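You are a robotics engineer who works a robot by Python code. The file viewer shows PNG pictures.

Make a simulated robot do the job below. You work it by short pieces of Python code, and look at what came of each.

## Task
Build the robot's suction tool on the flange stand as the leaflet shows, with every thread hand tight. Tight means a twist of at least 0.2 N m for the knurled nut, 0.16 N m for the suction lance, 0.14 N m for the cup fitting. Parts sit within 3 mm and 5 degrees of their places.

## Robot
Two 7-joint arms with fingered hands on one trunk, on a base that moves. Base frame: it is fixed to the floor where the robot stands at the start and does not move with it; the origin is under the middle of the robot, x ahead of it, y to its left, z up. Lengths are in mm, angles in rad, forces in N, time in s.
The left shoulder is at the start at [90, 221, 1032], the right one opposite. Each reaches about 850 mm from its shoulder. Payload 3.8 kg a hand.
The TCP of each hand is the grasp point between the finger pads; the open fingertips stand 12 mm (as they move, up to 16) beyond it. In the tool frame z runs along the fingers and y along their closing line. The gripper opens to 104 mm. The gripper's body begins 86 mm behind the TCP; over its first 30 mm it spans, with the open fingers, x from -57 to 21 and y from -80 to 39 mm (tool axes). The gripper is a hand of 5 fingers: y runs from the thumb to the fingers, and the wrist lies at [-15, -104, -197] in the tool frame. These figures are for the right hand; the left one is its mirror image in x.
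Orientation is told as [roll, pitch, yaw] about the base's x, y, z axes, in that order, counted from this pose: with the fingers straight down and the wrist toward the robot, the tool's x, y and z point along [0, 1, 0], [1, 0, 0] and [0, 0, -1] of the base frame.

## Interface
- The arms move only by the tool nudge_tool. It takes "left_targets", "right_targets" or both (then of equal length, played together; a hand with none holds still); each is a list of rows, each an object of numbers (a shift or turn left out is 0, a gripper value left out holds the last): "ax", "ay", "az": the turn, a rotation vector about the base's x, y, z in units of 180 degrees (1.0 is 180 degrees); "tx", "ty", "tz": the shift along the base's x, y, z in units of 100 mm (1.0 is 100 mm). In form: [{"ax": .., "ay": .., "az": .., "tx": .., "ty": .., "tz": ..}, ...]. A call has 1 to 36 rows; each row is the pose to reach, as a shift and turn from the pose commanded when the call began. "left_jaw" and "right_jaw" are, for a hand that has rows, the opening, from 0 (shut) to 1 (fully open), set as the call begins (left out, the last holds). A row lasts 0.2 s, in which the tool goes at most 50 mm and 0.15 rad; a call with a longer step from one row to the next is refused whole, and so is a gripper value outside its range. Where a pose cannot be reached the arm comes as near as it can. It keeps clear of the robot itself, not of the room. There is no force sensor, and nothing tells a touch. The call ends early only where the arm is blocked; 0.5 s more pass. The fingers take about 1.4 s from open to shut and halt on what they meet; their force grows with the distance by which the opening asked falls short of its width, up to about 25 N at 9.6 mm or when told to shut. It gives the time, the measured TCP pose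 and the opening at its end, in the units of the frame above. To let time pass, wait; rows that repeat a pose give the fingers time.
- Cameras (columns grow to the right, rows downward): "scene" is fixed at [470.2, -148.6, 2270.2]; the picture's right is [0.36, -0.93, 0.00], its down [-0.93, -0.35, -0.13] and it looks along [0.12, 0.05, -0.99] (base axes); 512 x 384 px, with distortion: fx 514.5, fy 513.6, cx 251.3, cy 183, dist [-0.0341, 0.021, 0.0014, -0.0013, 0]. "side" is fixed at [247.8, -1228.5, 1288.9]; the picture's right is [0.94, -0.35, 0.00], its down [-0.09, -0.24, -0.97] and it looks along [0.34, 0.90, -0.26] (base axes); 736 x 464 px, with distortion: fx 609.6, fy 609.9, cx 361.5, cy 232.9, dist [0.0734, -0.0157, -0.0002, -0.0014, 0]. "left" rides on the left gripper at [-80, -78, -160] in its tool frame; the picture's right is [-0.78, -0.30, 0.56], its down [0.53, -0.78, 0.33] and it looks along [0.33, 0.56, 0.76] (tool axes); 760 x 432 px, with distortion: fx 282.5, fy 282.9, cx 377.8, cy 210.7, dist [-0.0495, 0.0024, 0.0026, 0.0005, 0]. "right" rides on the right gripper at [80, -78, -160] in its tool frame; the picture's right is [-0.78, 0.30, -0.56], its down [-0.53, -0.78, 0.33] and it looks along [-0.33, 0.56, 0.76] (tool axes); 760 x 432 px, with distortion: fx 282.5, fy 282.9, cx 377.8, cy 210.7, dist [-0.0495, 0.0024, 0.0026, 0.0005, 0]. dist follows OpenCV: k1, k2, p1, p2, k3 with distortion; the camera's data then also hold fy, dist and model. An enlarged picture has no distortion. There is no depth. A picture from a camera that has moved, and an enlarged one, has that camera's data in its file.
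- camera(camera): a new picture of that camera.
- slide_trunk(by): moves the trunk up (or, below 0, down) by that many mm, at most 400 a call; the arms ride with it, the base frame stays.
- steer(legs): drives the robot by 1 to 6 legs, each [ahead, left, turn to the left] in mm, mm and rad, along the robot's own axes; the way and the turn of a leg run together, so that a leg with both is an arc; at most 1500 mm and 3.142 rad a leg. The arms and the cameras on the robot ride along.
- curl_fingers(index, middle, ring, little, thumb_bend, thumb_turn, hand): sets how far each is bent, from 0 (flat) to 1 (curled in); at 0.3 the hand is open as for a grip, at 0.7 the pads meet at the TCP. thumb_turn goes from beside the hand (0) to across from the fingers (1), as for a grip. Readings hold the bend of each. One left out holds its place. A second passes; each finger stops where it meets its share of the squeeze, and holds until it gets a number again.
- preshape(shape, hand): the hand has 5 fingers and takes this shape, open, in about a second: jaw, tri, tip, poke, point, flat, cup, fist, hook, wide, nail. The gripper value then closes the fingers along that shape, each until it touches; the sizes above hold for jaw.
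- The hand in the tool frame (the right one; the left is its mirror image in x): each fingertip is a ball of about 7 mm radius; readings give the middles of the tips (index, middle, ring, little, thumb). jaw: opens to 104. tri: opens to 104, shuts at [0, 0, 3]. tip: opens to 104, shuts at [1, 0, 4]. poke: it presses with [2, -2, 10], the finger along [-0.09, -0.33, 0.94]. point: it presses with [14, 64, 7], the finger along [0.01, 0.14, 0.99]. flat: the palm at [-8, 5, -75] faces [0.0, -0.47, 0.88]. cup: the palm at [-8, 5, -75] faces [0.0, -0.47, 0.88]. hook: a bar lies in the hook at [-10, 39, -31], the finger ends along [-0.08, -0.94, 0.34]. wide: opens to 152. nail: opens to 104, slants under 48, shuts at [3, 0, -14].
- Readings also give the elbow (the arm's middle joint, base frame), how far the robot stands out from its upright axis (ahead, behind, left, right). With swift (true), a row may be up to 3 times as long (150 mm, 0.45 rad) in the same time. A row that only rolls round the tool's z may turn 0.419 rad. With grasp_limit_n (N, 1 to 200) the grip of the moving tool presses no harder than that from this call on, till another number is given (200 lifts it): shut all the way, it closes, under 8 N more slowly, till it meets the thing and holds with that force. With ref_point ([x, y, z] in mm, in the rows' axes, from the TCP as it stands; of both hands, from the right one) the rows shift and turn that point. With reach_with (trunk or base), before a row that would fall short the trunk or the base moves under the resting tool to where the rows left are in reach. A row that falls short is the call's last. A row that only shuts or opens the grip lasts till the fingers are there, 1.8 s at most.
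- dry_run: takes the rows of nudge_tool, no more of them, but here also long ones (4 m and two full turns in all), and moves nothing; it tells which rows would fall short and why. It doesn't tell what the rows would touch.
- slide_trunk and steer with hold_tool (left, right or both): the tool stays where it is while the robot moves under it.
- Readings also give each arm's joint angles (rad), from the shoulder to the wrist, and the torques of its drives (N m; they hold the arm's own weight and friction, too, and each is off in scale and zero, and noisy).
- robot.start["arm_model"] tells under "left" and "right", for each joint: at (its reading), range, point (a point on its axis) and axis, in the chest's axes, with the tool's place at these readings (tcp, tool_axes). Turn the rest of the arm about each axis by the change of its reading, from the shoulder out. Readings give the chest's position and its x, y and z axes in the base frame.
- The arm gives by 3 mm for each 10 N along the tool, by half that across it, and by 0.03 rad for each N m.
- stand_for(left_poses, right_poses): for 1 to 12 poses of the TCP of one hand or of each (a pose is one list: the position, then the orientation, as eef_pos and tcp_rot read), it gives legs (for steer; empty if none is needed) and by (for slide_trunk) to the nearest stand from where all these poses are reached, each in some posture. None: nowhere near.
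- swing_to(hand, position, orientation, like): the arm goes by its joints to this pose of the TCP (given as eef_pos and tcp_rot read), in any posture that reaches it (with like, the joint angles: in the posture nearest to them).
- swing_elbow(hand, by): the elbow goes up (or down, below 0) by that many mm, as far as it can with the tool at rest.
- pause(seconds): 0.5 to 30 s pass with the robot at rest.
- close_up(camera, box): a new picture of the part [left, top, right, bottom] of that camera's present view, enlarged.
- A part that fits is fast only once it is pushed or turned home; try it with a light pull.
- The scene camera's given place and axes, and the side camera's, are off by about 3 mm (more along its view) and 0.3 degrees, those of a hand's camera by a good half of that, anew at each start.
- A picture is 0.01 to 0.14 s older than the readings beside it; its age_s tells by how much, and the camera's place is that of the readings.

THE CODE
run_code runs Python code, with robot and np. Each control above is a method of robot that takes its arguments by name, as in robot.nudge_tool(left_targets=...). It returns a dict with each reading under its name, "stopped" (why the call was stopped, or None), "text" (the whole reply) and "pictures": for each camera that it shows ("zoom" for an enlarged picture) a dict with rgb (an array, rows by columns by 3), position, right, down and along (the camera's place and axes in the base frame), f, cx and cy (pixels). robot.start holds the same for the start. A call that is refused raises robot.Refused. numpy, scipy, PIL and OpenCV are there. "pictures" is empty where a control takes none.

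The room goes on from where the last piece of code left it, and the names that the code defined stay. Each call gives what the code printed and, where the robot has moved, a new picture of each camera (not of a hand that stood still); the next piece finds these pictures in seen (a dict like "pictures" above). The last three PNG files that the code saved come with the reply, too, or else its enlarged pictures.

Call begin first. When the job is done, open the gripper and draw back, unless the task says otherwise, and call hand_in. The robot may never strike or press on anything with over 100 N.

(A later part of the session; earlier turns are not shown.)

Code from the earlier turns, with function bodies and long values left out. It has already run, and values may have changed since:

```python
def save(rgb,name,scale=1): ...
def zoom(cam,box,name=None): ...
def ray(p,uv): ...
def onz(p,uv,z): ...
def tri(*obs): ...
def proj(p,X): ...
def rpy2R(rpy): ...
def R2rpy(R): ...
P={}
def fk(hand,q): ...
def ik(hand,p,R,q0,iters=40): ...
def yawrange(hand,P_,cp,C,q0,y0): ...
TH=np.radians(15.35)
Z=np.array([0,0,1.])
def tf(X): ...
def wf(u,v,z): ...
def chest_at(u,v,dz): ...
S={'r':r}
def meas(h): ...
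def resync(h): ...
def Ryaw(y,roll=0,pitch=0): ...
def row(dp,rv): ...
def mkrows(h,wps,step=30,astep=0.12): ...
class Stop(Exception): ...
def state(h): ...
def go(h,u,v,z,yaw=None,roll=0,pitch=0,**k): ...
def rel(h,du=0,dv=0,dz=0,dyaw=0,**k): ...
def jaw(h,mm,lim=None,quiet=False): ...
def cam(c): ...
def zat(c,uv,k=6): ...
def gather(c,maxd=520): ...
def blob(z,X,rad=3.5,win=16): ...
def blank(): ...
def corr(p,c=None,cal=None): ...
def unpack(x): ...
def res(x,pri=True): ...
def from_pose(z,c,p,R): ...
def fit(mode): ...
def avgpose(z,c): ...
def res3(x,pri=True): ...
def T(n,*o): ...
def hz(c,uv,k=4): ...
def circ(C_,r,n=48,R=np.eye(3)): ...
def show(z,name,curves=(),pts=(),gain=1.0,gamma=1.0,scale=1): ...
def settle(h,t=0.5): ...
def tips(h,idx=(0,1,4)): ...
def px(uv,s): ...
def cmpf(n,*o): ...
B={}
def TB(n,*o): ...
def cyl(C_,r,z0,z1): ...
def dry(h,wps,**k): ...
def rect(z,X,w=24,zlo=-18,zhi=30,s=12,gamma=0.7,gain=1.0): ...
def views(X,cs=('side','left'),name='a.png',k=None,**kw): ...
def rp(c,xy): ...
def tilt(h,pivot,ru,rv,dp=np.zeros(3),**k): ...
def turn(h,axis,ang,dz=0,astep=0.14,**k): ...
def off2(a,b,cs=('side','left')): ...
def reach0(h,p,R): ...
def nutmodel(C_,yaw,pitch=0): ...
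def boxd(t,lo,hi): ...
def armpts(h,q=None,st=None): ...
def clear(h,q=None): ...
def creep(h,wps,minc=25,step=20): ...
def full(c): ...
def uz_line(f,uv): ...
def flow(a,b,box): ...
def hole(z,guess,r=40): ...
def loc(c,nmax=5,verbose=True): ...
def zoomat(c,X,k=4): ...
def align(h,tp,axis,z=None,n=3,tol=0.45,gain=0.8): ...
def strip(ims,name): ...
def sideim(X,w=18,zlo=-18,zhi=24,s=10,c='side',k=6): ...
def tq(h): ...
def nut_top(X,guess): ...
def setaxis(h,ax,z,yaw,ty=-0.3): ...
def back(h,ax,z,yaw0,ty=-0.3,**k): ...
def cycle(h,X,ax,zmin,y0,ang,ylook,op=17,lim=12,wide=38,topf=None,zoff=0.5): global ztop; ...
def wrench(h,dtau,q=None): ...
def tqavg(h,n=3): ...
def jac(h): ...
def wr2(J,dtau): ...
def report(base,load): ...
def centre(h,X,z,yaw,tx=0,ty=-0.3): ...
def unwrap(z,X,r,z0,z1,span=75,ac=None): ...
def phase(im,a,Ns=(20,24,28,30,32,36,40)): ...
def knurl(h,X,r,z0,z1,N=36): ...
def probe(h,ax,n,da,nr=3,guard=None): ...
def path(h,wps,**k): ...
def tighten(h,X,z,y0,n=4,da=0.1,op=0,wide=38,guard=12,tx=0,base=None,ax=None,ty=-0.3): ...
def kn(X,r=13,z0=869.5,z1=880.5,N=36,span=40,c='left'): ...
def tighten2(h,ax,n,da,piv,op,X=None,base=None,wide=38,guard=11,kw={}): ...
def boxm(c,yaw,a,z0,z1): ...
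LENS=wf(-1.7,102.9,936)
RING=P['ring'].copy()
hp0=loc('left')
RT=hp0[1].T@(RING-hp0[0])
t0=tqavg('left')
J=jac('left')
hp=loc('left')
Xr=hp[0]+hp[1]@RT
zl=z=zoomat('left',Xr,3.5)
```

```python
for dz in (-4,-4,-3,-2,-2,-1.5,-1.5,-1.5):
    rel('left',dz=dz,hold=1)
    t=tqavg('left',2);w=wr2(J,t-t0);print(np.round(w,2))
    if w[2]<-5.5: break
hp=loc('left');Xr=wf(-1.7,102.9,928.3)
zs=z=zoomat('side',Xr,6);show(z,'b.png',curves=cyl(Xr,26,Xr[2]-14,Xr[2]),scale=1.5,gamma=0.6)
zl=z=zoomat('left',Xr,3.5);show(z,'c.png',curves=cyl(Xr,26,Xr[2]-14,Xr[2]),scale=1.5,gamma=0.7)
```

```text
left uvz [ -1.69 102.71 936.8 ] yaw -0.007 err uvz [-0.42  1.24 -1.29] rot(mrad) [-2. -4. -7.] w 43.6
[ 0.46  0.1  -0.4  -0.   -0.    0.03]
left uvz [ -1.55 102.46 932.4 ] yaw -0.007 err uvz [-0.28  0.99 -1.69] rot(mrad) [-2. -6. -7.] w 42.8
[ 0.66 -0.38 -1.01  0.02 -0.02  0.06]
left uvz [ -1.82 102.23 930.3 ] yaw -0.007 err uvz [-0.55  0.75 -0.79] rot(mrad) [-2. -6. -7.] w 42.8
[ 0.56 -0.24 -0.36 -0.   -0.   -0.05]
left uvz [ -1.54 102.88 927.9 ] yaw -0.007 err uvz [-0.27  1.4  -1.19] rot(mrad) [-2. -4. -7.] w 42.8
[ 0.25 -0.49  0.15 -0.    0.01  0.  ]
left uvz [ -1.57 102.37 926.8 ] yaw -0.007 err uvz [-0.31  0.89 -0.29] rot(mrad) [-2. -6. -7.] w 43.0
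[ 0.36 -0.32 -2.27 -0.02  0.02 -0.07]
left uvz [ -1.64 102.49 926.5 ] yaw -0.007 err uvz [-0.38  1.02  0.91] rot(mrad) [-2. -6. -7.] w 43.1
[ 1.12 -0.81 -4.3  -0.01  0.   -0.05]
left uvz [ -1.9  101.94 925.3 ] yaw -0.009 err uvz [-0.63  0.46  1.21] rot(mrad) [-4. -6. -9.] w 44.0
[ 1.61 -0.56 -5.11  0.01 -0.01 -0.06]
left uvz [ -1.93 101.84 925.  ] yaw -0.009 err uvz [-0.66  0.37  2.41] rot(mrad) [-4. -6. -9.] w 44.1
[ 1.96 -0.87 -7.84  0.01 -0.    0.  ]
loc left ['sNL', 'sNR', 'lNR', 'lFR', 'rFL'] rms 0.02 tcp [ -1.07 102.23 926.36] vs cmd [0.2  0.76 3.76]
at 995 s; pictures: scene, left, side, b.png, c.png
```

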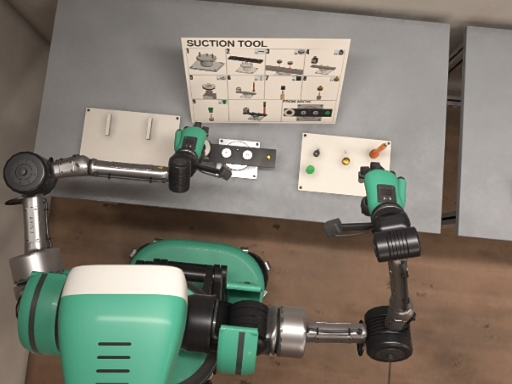

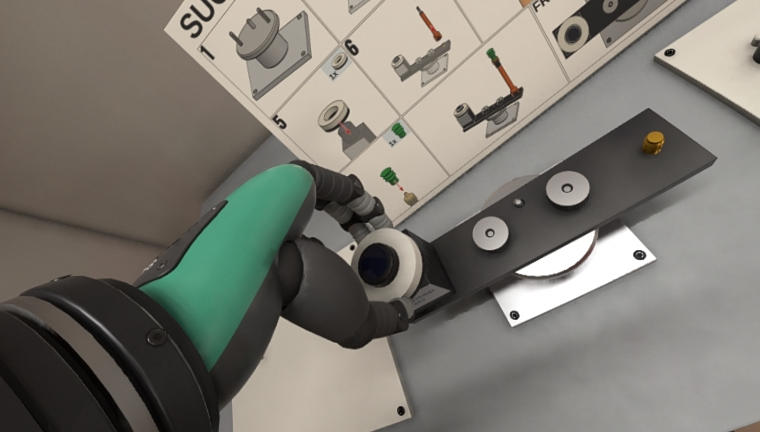

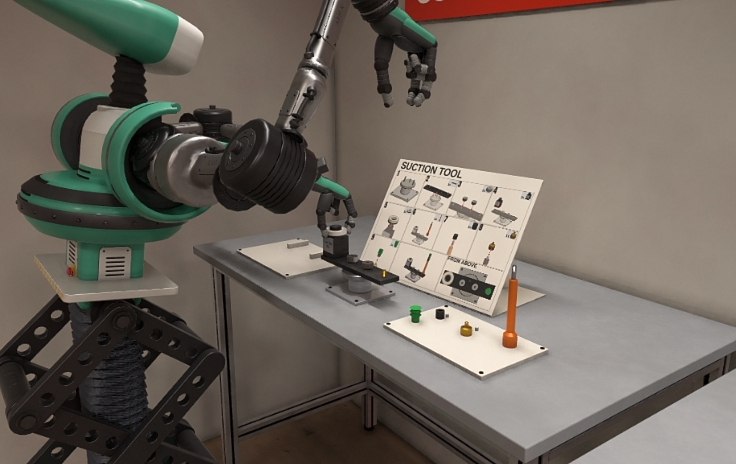

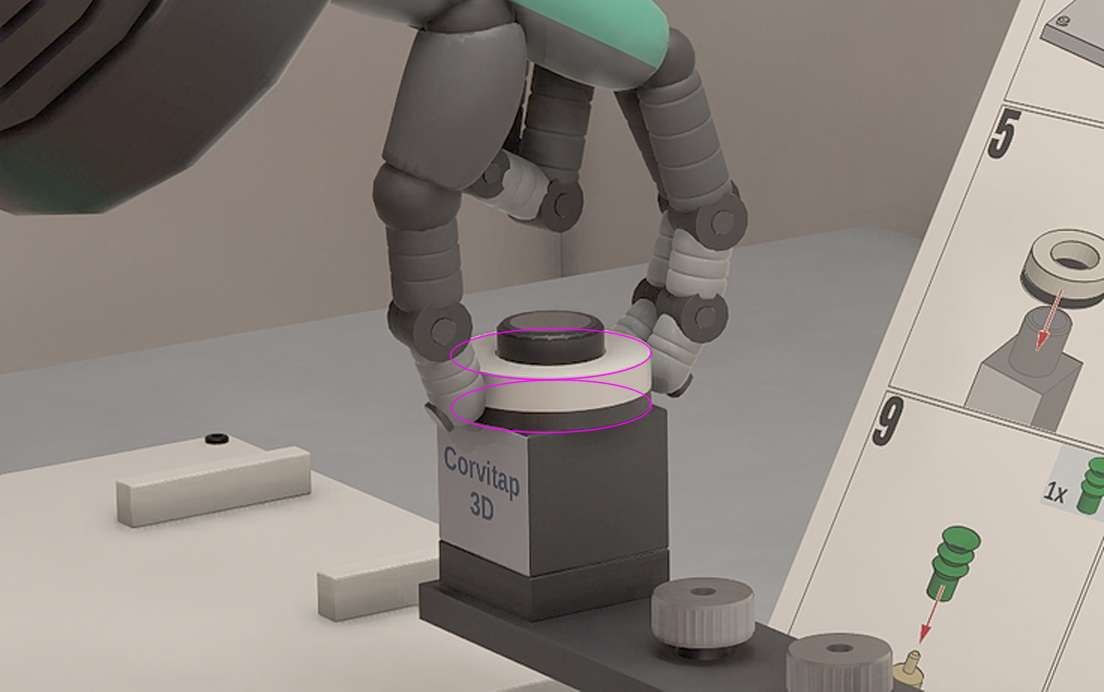

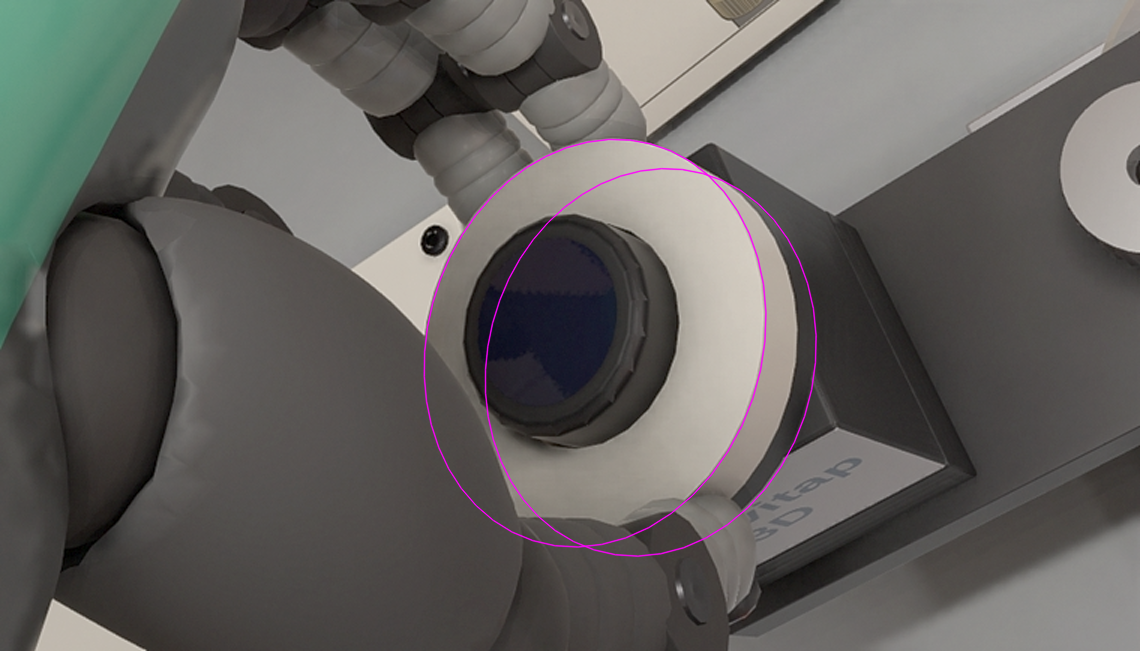

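```python
for dz in (4,2,1.5):
    rel('left',dz=dz,hold=1)
    t=tqavg('left',2);w=wr2(J,t-t0);print(np.round(w,2))
zs=z=zoomat('side',Xr,6);show(z,'b.png',curves=cyl(Xr,26,Xr[2]-14,Xr[2]),scale=1.5,gamma=0.6)
```

```text
left uvz [ -1.93 101.84 925.6 ] yaw -0.009 err uvz [-0.66  0.37 -0.99] rot(mrad) [-2. -2. -9.] w 44.1
[ 1.57 -0.34 -3.33  0.01 -0.01  0.02]
left uvz [ -2.31 101.95 926.5 ] yaw -0.009 err uvz [-1.05  0.47 -2.09] rot(mrad) [-2. -2. -9.] w 44.1
[ 1.06 -0.1  -0.07  0.   -0.01  0.03]
left uvz [ -2.31 101.95 927.  ] yaw -0.009 err uvz [-1.05  0.47 -3.09] rot(mrad) [-2. -2. -9.] w 44.1
[ 1.37  0.12  2.69  0.01 -0.02  0.02]
at 997 s; pictures: scene, side, b.png
```

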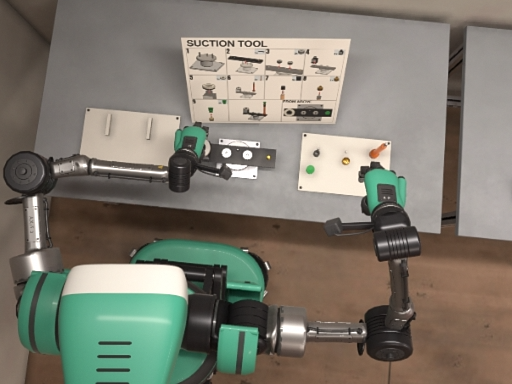

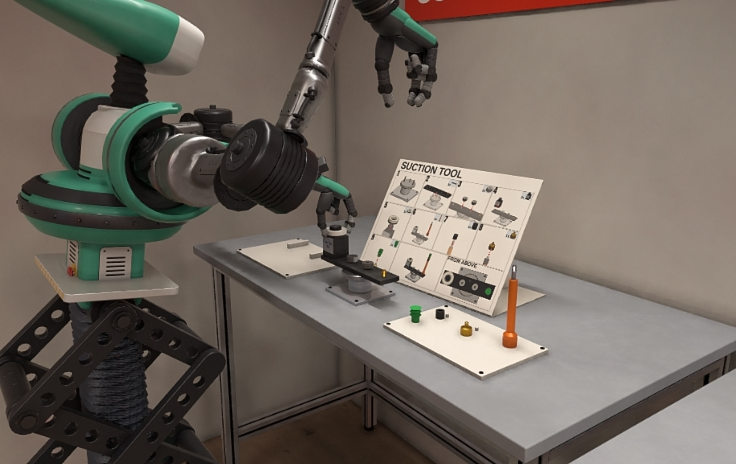

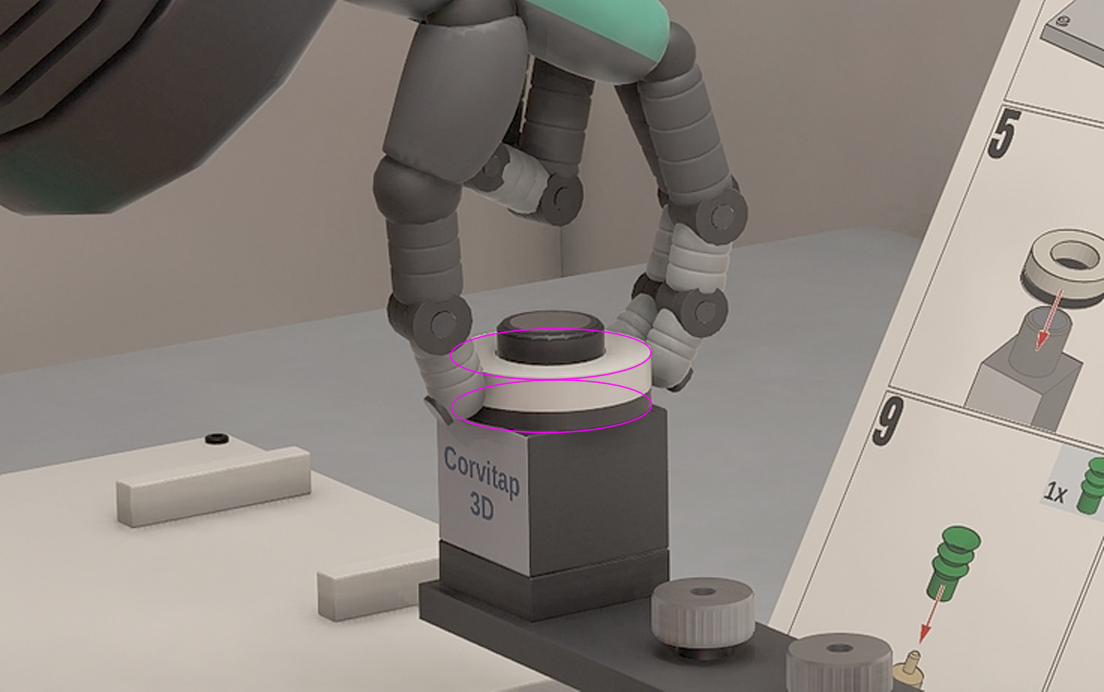

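```python
rel('left',dz=-7,hold=1);rel('left',dz=3.5,hold=1)
jaw('left',70)
rel('left',dz=50)
z=zoomat('side',Xr,6);show(z,'a.png',curves=cyl(Xr,26,Xr[2]-14,Xr[2]),scale=1.5,gamma=0.6)
hp=loc('left')
BR=B['brass'].copy()
zs=z=zoomat('side',BR,6);show(z,'b.png',curves=cyl(BR,5,864.3,878.3),scale=1.5,gamma=0.7)
zl=z=zoomat('left',BR,6);show(z,'c.png',curves=cyl(BR,5,864.3,878.3),scale=1.5,gamma=0.7)
print(S['r']['trunk travel left (down, up)'],S['r']['chest position'])
```

```text
left uvz [ -1.78 102.01 926.  ] yaw -0.006 err uvz [-0.51  0.53  2.91] rot(mrad) [ -3. -11.  -6.] w 44.1
left uvz [ -1.58 101.95 926.4 ] yaw -0.006 err uvz [-0.32  0.48 -0.19] rot(mrad) [-4. -5. -6.] w 44.0
left uvz [ -1.64 101.76 925.5 ] yaw -0.006 err uvz [-0.37  0.29 -1.09] rot(mrad) [-3. -6. -6.] w 69.4 [[-8.9, 42.8, 4.6], [8.9, 41.9, 2.9], [24.9, -7.3, -56.1], [37.1, -6.7, -63.2], [0.0, -43.1, 3.0]]
left uvz [ -1.47 101.61 975.7 ] yaw -0.006 err uvz [-0.2   0.14 -0.89] rot(mrad) [-3. -4. -6.] w 69.5
loc left ['sNL', 'sNR', 'lNR', 'lFR', 'rFL'] rms 0.02 tcp [ -1.71 102.52 976.41] vs cmd [-0.44  1.05 -0.18]
[-220.0, 237.0] [212.0, 3.4, 1146.1]
at 1001 s; pictures: scene, left, side, a.png, b.png, c.png
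```

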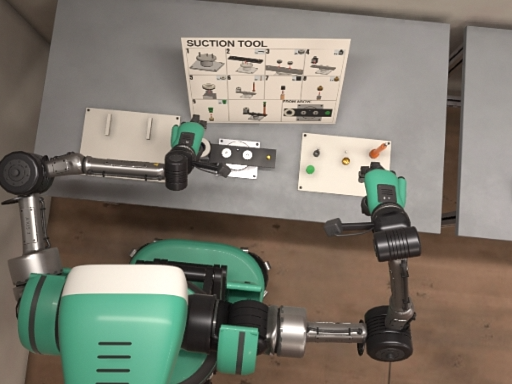

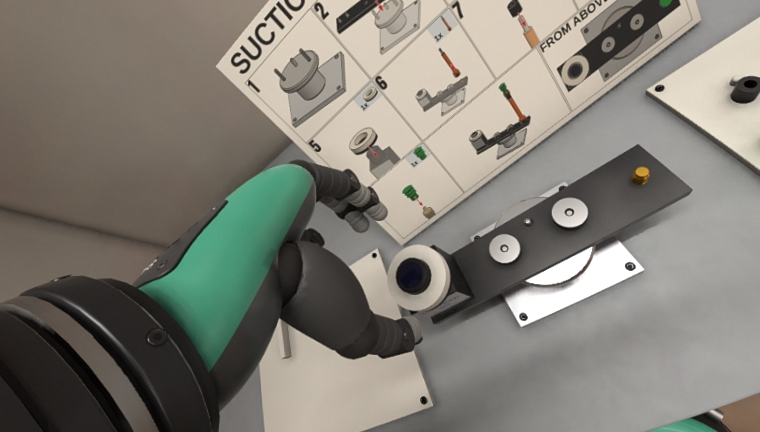

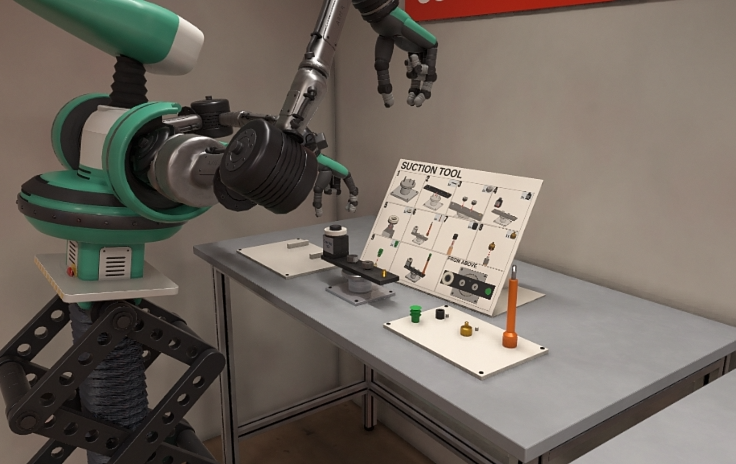

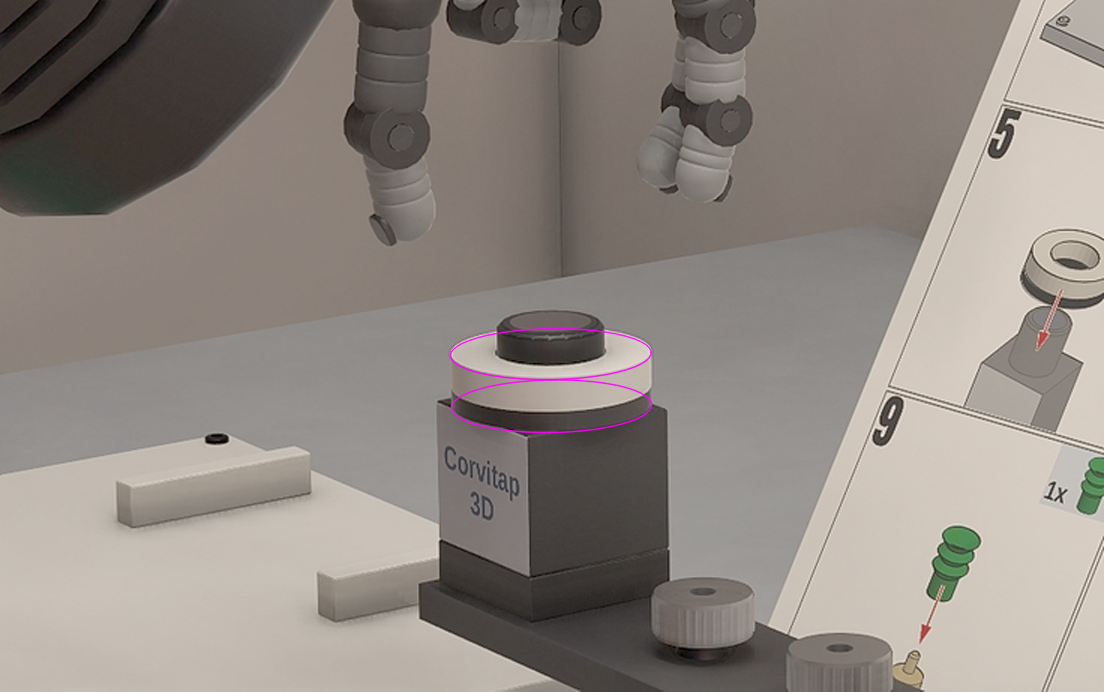

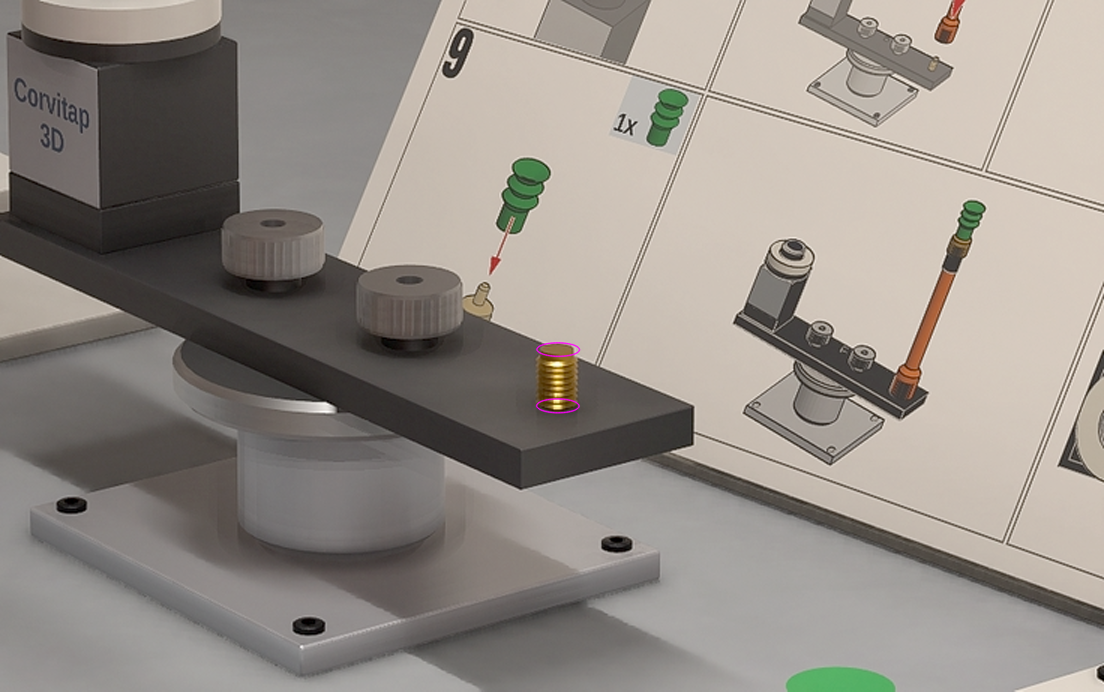

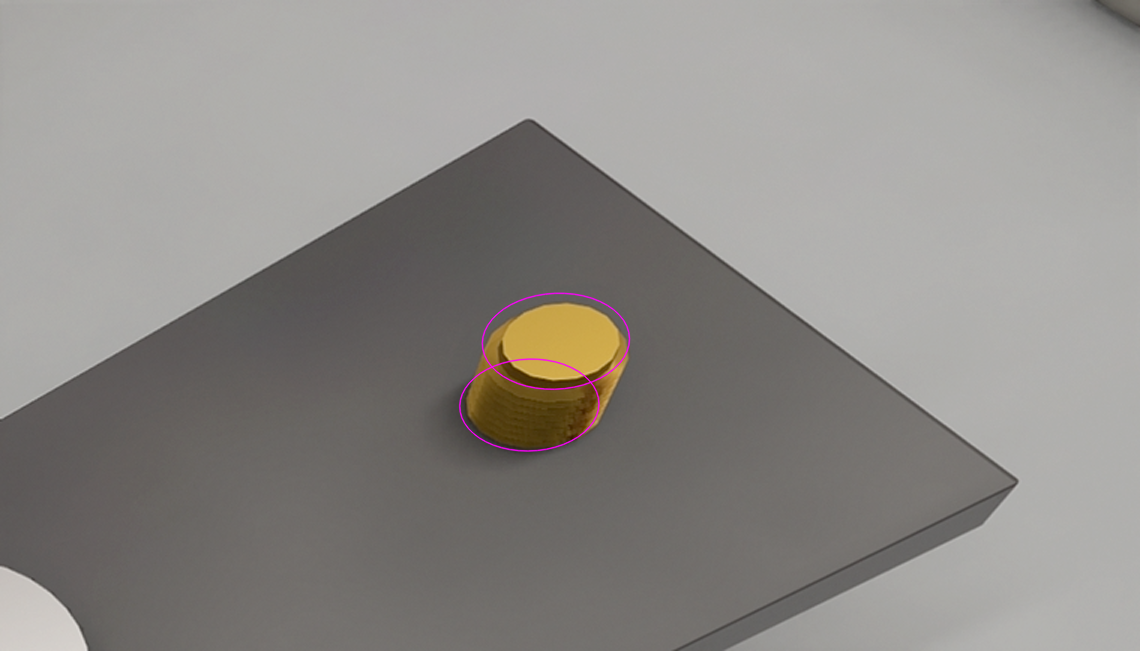

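```python
BR=wf(-0.8,-80.9,878.3)
print(robot.start['arm_model']['right'])
```

```text
{'at': [0.50789, 2.07502, 0.61889, 1.98636, 2.04343, -1.50988, 0.65729], 'range': [[-1.15192, 2.96706], [-0.40143, 2.56563], [-2.56563, 2.56563], [0.03491, 2.51327], [-2.86234, 2.86234], [-2.00713, 2.00713], [-3.00197, 3.00197]], 'point': [[39.6, -152.0, 0.2], [39.6, -221.1, 0.2], [19.0, -297.8, 37.2], [-15.3, -468.4, 148.3], [38.4, -424.8, 232.5], [154.4, -288.8, 365.9], [198.5, -288.8, 333.1]], 'axis': [[0.0, -1.0, 0.0], [-0.8736, 0.0, -0.4867], [-0.2351, -0.8755, 0.4221], [-0.8538, 0.3935, 0.3407], [0.5198, 0.6099, 0.5982], [0.3642, -0.7916, 0.4907], [0.8029, -0.0001, -0.5961]], 'slides': [False, False, False, False, False, False, False], 'tcp': [310.3, -273.8, 206.2], 'tool_axes': [[0.0, 1.0, -0.0002], [0.9593, 0.0001, 0.2825], [0.2825, -0.0001, -0.9593]]}
at 1001 s; pictures: none, as the robot has not moved
```

```python
st=S['r'];C=np.array(st['chest axes']).T;cp=np.array(st['chest position']);print(C.round(2),tf(cp))
q0=np.array([1.9,1.2,-1.0,1.6,1.5,-1.2,0.3])
qr=np.array(st['right_joint angles'])
for dzc in (0,60,120,180,230):
    out=[]
    for (u,v,z) in [(49,-383,922),(-0.8,-80.9,980),(-0.8,-80.9,1020),(-0.8,-80.9,1060),(34.8,-217.6,820),(20,-304,820)]:
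        r=yawrange('right',wf(u,v,z),cp+dzc*Z,C,qr,TH+0.3)
        out.append(None if r is None else tuple(np.round(np.array(r)-TH,2).tolist()))
    print(dzc,out)
```

```text
[[ 0.95 -0.26  0.14]
 [ 0.26  0.96  0.04]
 [-0.15  0.    0.99]] [-462.67  150.54 1146.1 ]
0 [(-2.7, 1.2), (-2.25, 3.45), (-2.25, 3.45), (-2.4, 3.15), (-2.55, 3.0), (-2.85, 2.7)]
60 [(-2.7, 1.2), (-2.1, 3.45), (-2.25, 3.45), (-2.25, 3.45), (-2.7, 2.85), (-2.85, 1.95)]
120 [(-2.55, 1.05), (-1.95, 3.45), (-2.1, 3.45), (-2.1, 3.45), (-2.85, 2.1), (-2.85, 1.5)]
180 [(-2.4, 0.9), (-1.95, 3.45), (-1.95, 3.45), (-2.1, 3.45), (-2.55, 1.65), (0.15, 1.2)]
230 [(-2.1, 0.75), (-1.95, 3.45), (-1.95, 3.45), (-1.95, 3.45), (-2.1, 1.2), (-2.1, 0.9)]
at 1001 s; pictures: none, as the robot has not moved
```

```python
path('left',[(wf(-80,170,975),Ryaw(-0.5)),(wf(-120,200,900),Ryaw(-0.8))],jaw=0.25)
LT=P['lance_top'].copy();print(tf(LT))
dry('right',[(wf(-20,-350,1100),Ryaw(0)),(wf(49,-383,1000),Ryaw(0)),(wf(49,-383,922),Ryaw(0))])
path('right',[(wf(-20,-350,1100),Ryaw(0)),(wf(49,-383,1000),Ryaw(0))],jaw=36/104)
print(S['r']['right_joint angles'],clear('right'))
hp=loc('right')
zs=z=zoomat('side',LT-75*Z,5);show(z,'b.png',curves=cyl(LT,8,835,932.6)+cyl(LT,14,808,830)+cyl(LT,4,932.6,958),scale=1.5,gamma=0.7)
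zr=z=zoomat('right',LT-60*Z,2.5);show(z,'c.png',curves=cyl(LT,8,835,932.6)+cyl(LT,14,808,830)+cyl(LT,4,932.6,958),scale=1.5,gamma=0.7)
```

```text
left uvz [-122.35  202.61  898.8 ] yaw -0.802 err uvz [-2.35  2.61 -1.2 ] rot(mrad) [-3. -6. -2.] w 24.2
[  49.04 -382.96  958.05]
every row is in reach
right fingertips at the last pose, as now bent (base frame): [[869.0, -359.0, 918.0], [873.0, -376.0, 918.0], [846.0, -400.0, 977.0], [848.0, -412.0, 984.0], [821.0, -381.0, 919.0]]
right uvz [  48.21 -383.03 1000.2 ] yaw 0.003 err uvz [-0.79 -0.03  0.2 ] rot(mrad) [ 5. -2.  3.] w 37.5
[2.065, 1.517, -1.782, 1.491, 1.602, -1.061, -0.033] sh [-425.  -70. 1143.] el [-382. -360. 1152.] wr [ -58. -399. 1197.] {'upper': 359, 'elbow': 339, 'fore': 338, 'wrist': 341, 'hand': 150, 'cam': 330}
loc right ['rNR', 'rFL'] rms 0.03 tcp [  48.37 -382.11  999.79] vs cmd [-0.63  0.89 -0.21]
at 1006 s; pictures: scene, right, left, side, b.png, c.png
```

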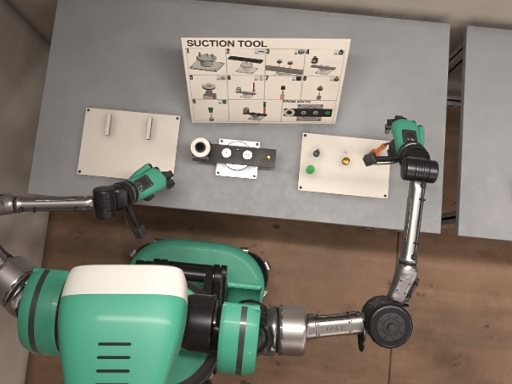

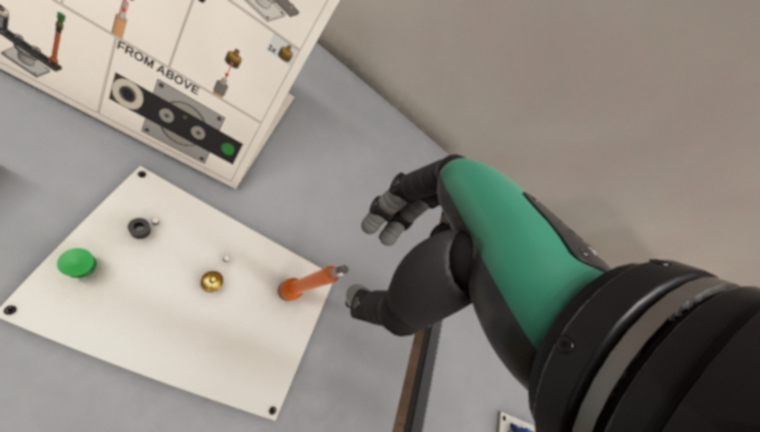

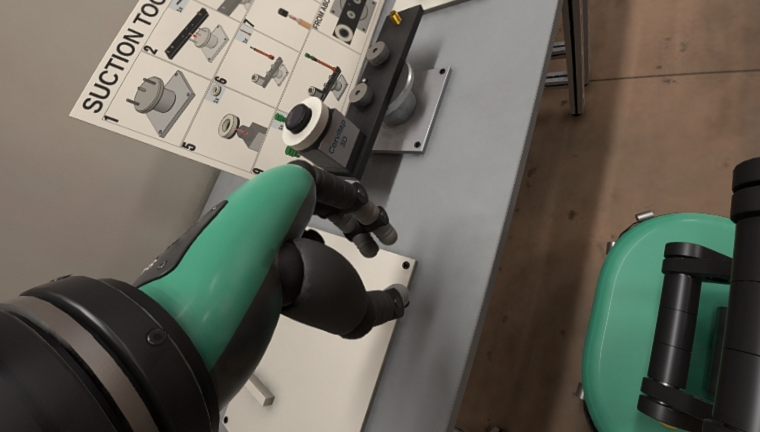

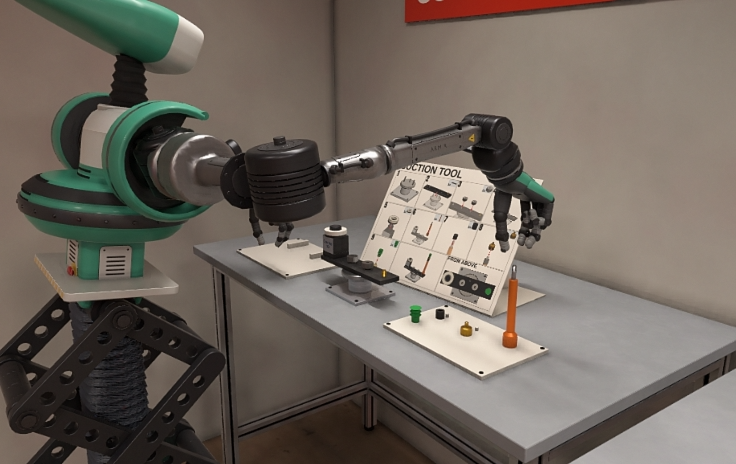

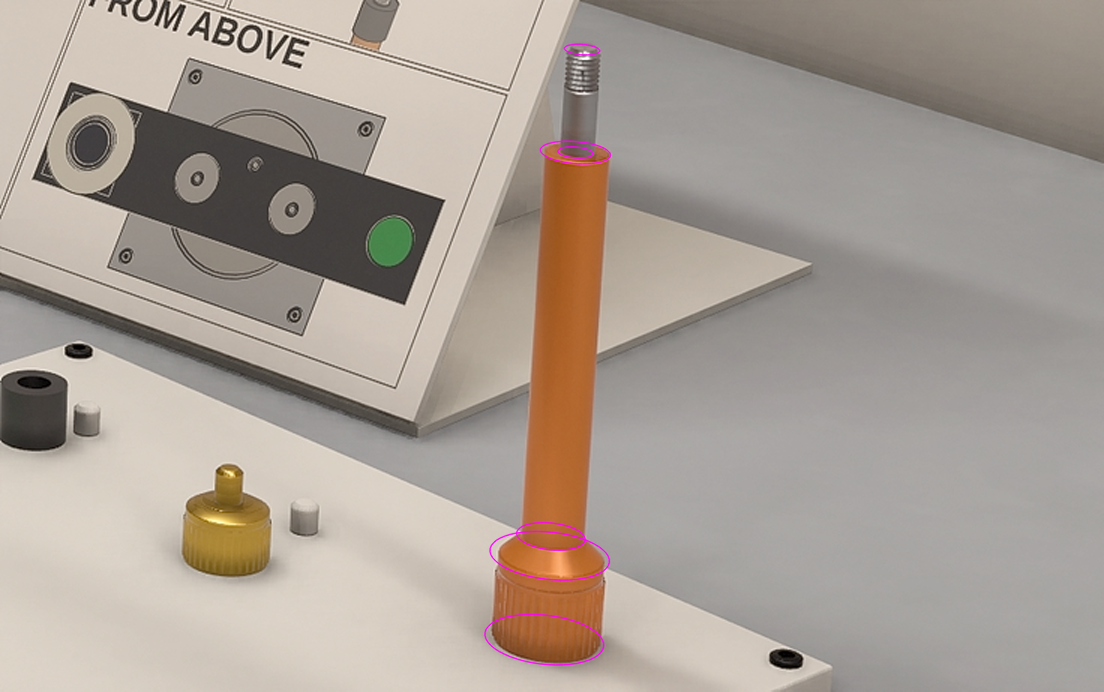

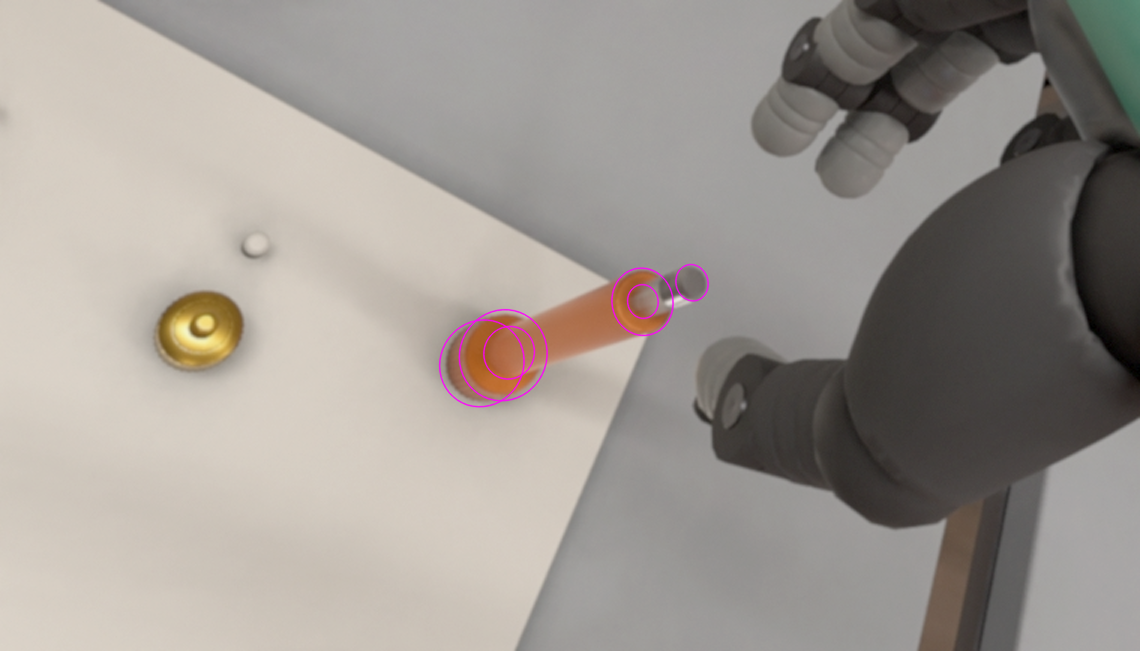

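```python
LT=wf(49.2,-383.2,958)
ax=centre('right',LT,975,0.0,ty=-1.4)
rel('right',dz=-51,step=12,hold=1)
ax=centre('right',LT,924,0.0,ty=-1.4)
print([tf(t) for t in tips('right')])
zs=z=zoomat('side',LT-25*Z,6);show(z,'b.png',curves=cyl(LT,7.25,835,932.6),scale=1.5,gamma=0.7)
zr=z=zoomat('right',LT-30*Z,3);show(z,'c.png',curves=cyl(LT,7.25,835,932.6)+cyl(LT,4,932.6,958),scale=1.5,gamma=0.7)
```

```text
centred, left over [-0.07 -0.4   0.69]
right uvz [  45.71 -383.07  921.6 ] yaw 0.001 err uvz [-1.06  1.09 -1.17] rot(mrad) [ 5. -2.  1.] w 37.5
centred, left over [ 0.14  0.03 -0.  ]
[array([  73.29, -375.73,  919.34]), array([  73.55, -392.63,  918.86]), array([  21.51, -384.  ,  921.2 ])]
at 1011 s; pictures: scene, right, side, b.png, c.png
```

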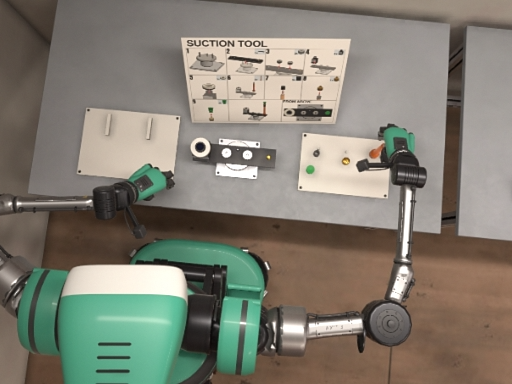

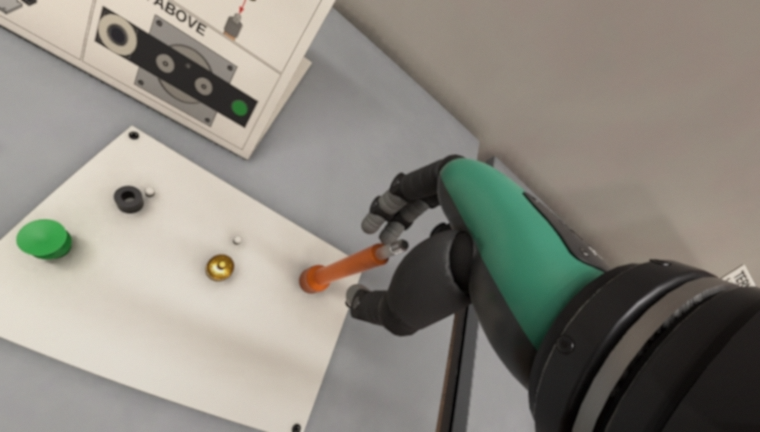

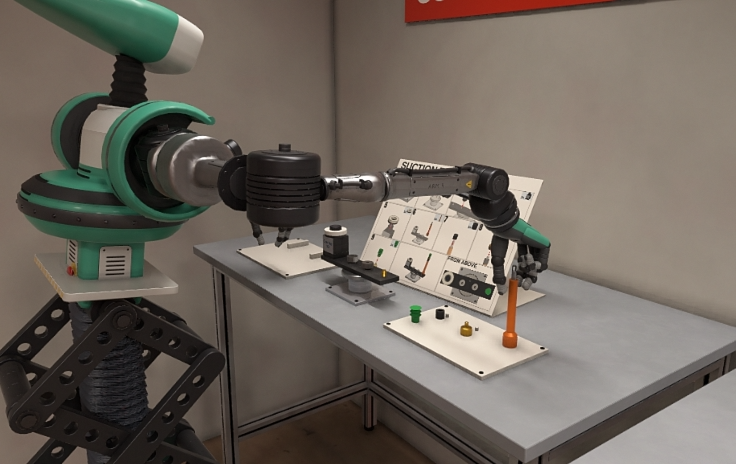

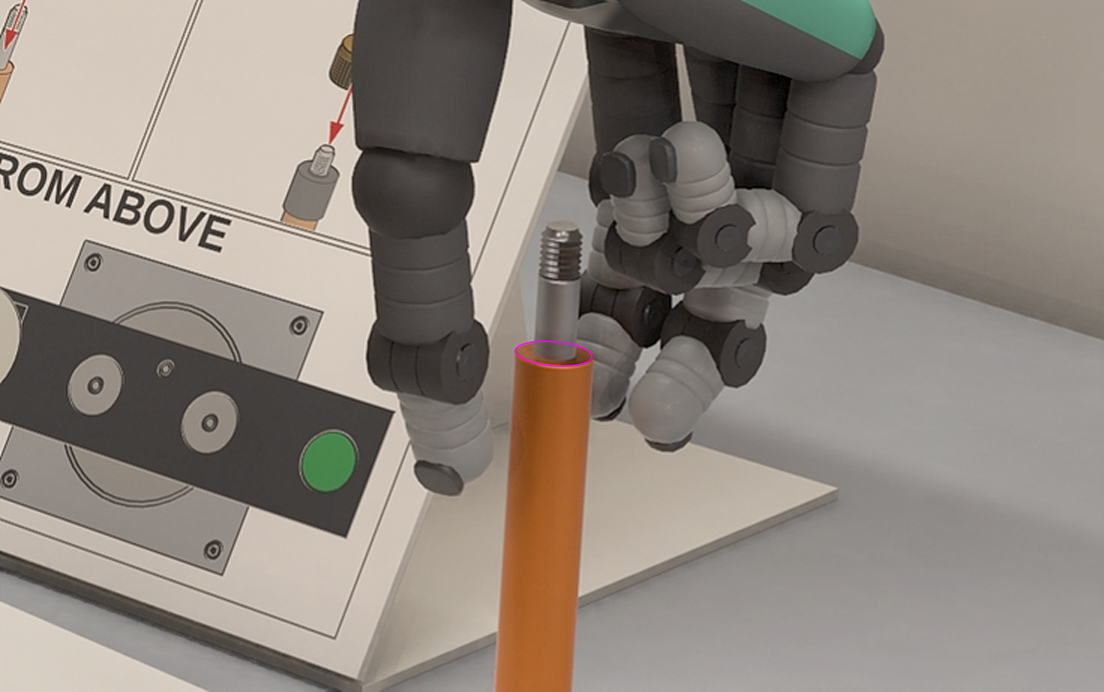

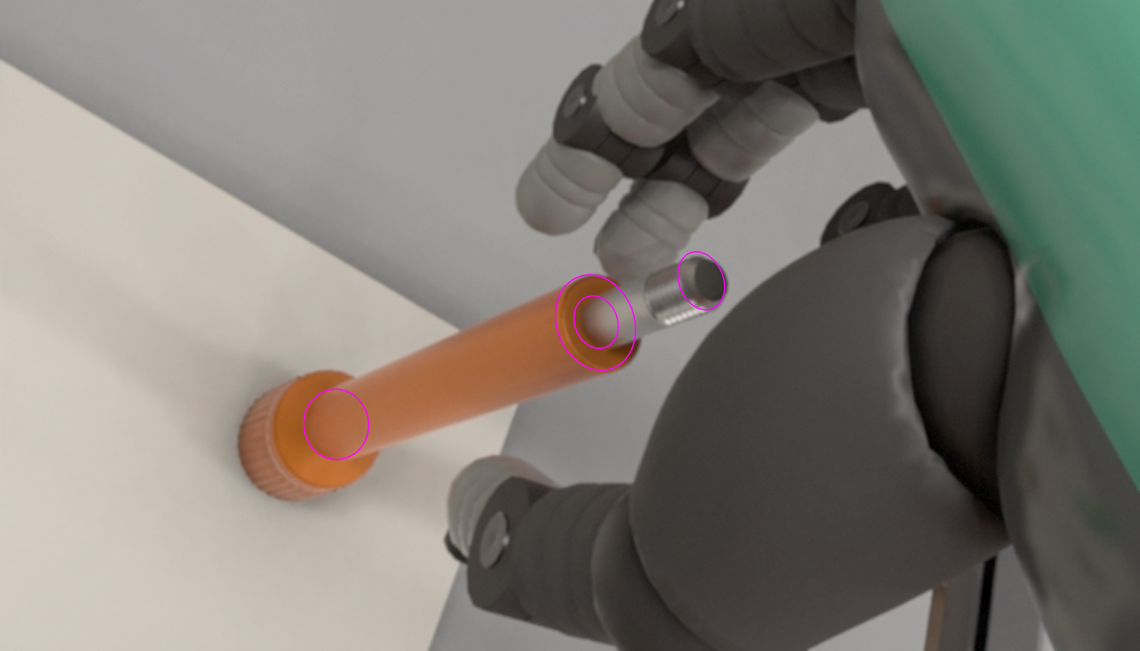

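```python
jaw('right',17,lim=7)
zr=z=zoomat('right',LT-30*Z,3);show(z,'a.png',curves=cyl(LT,7.25,835,932.6)+cyl(LT,4,932.6,958),scale=1.5,gamma=0.7)
jaw('right',3,lim=7);jaw('right',3)
def lance(Xb,R=np.eye(3)):
    a=R[:,2]
    return [circ(Xb,13,R=R),circ(Xb+18*a,13,R=R),circ(Xb+124.6*a,7.25,R=R),circ(Xb+150*a,4,R=R)]
Xb=LT-150*Z
zs=z=zoomat('side',LT-70*Z,4.5);show(z,'b.png',curves=lance(Xb),scale=1.5,gamma=0.7)
zr=z=zoomat('right',LT-30*Z,3);show(z,'c.png',curves=lance(Xb),scale=1.5,gamma=0.7)
```

```text
right uvz [  47.89 -384.18  923.3 ] yaw 0.003 err uvz [ 0.15  0.96 -0.11] rot(mrad) [ 5. -2.  3.] w 15.9 [[8.3, 15.9, 4.2], [-8.6, 15.0, 4.4], [-24.8, -6.1, -55.5], [-36.2, -7.7, -61.9], [-0.3, -15.6, 3.6]]
right uvz [  47.06 -383.44  921.7 ] yaw 0.003 err uvz [-0.68  1.71 -1.71] rot(mrad) [ 5. -2.  3.] w 10.4 [[7.6, 11.4, 4.5], [-9.7, 11.2, 2.4], [-25.0, -6.9, -60.1], [-35.7, -7.5, -66.3], [0.8, -10.7, 1.9]]
right uvz [  47.06 -383.44  921.8 ] yaw 0.001 err uvz [-0.68  1.71 -1.61] rot(mrad) [ 5. -2.  1.] w 8.9 [[8.5, 10.7, 3.8], [-9.3, 10.9, 3.9], [-24.9, -6.4, -63.9], [-37.1, -6.0, -69.2], [-0.2, -11.7, 3.2]]
at 1014 s; pictures: scene, right, side, a.png, b.png, c.png
```

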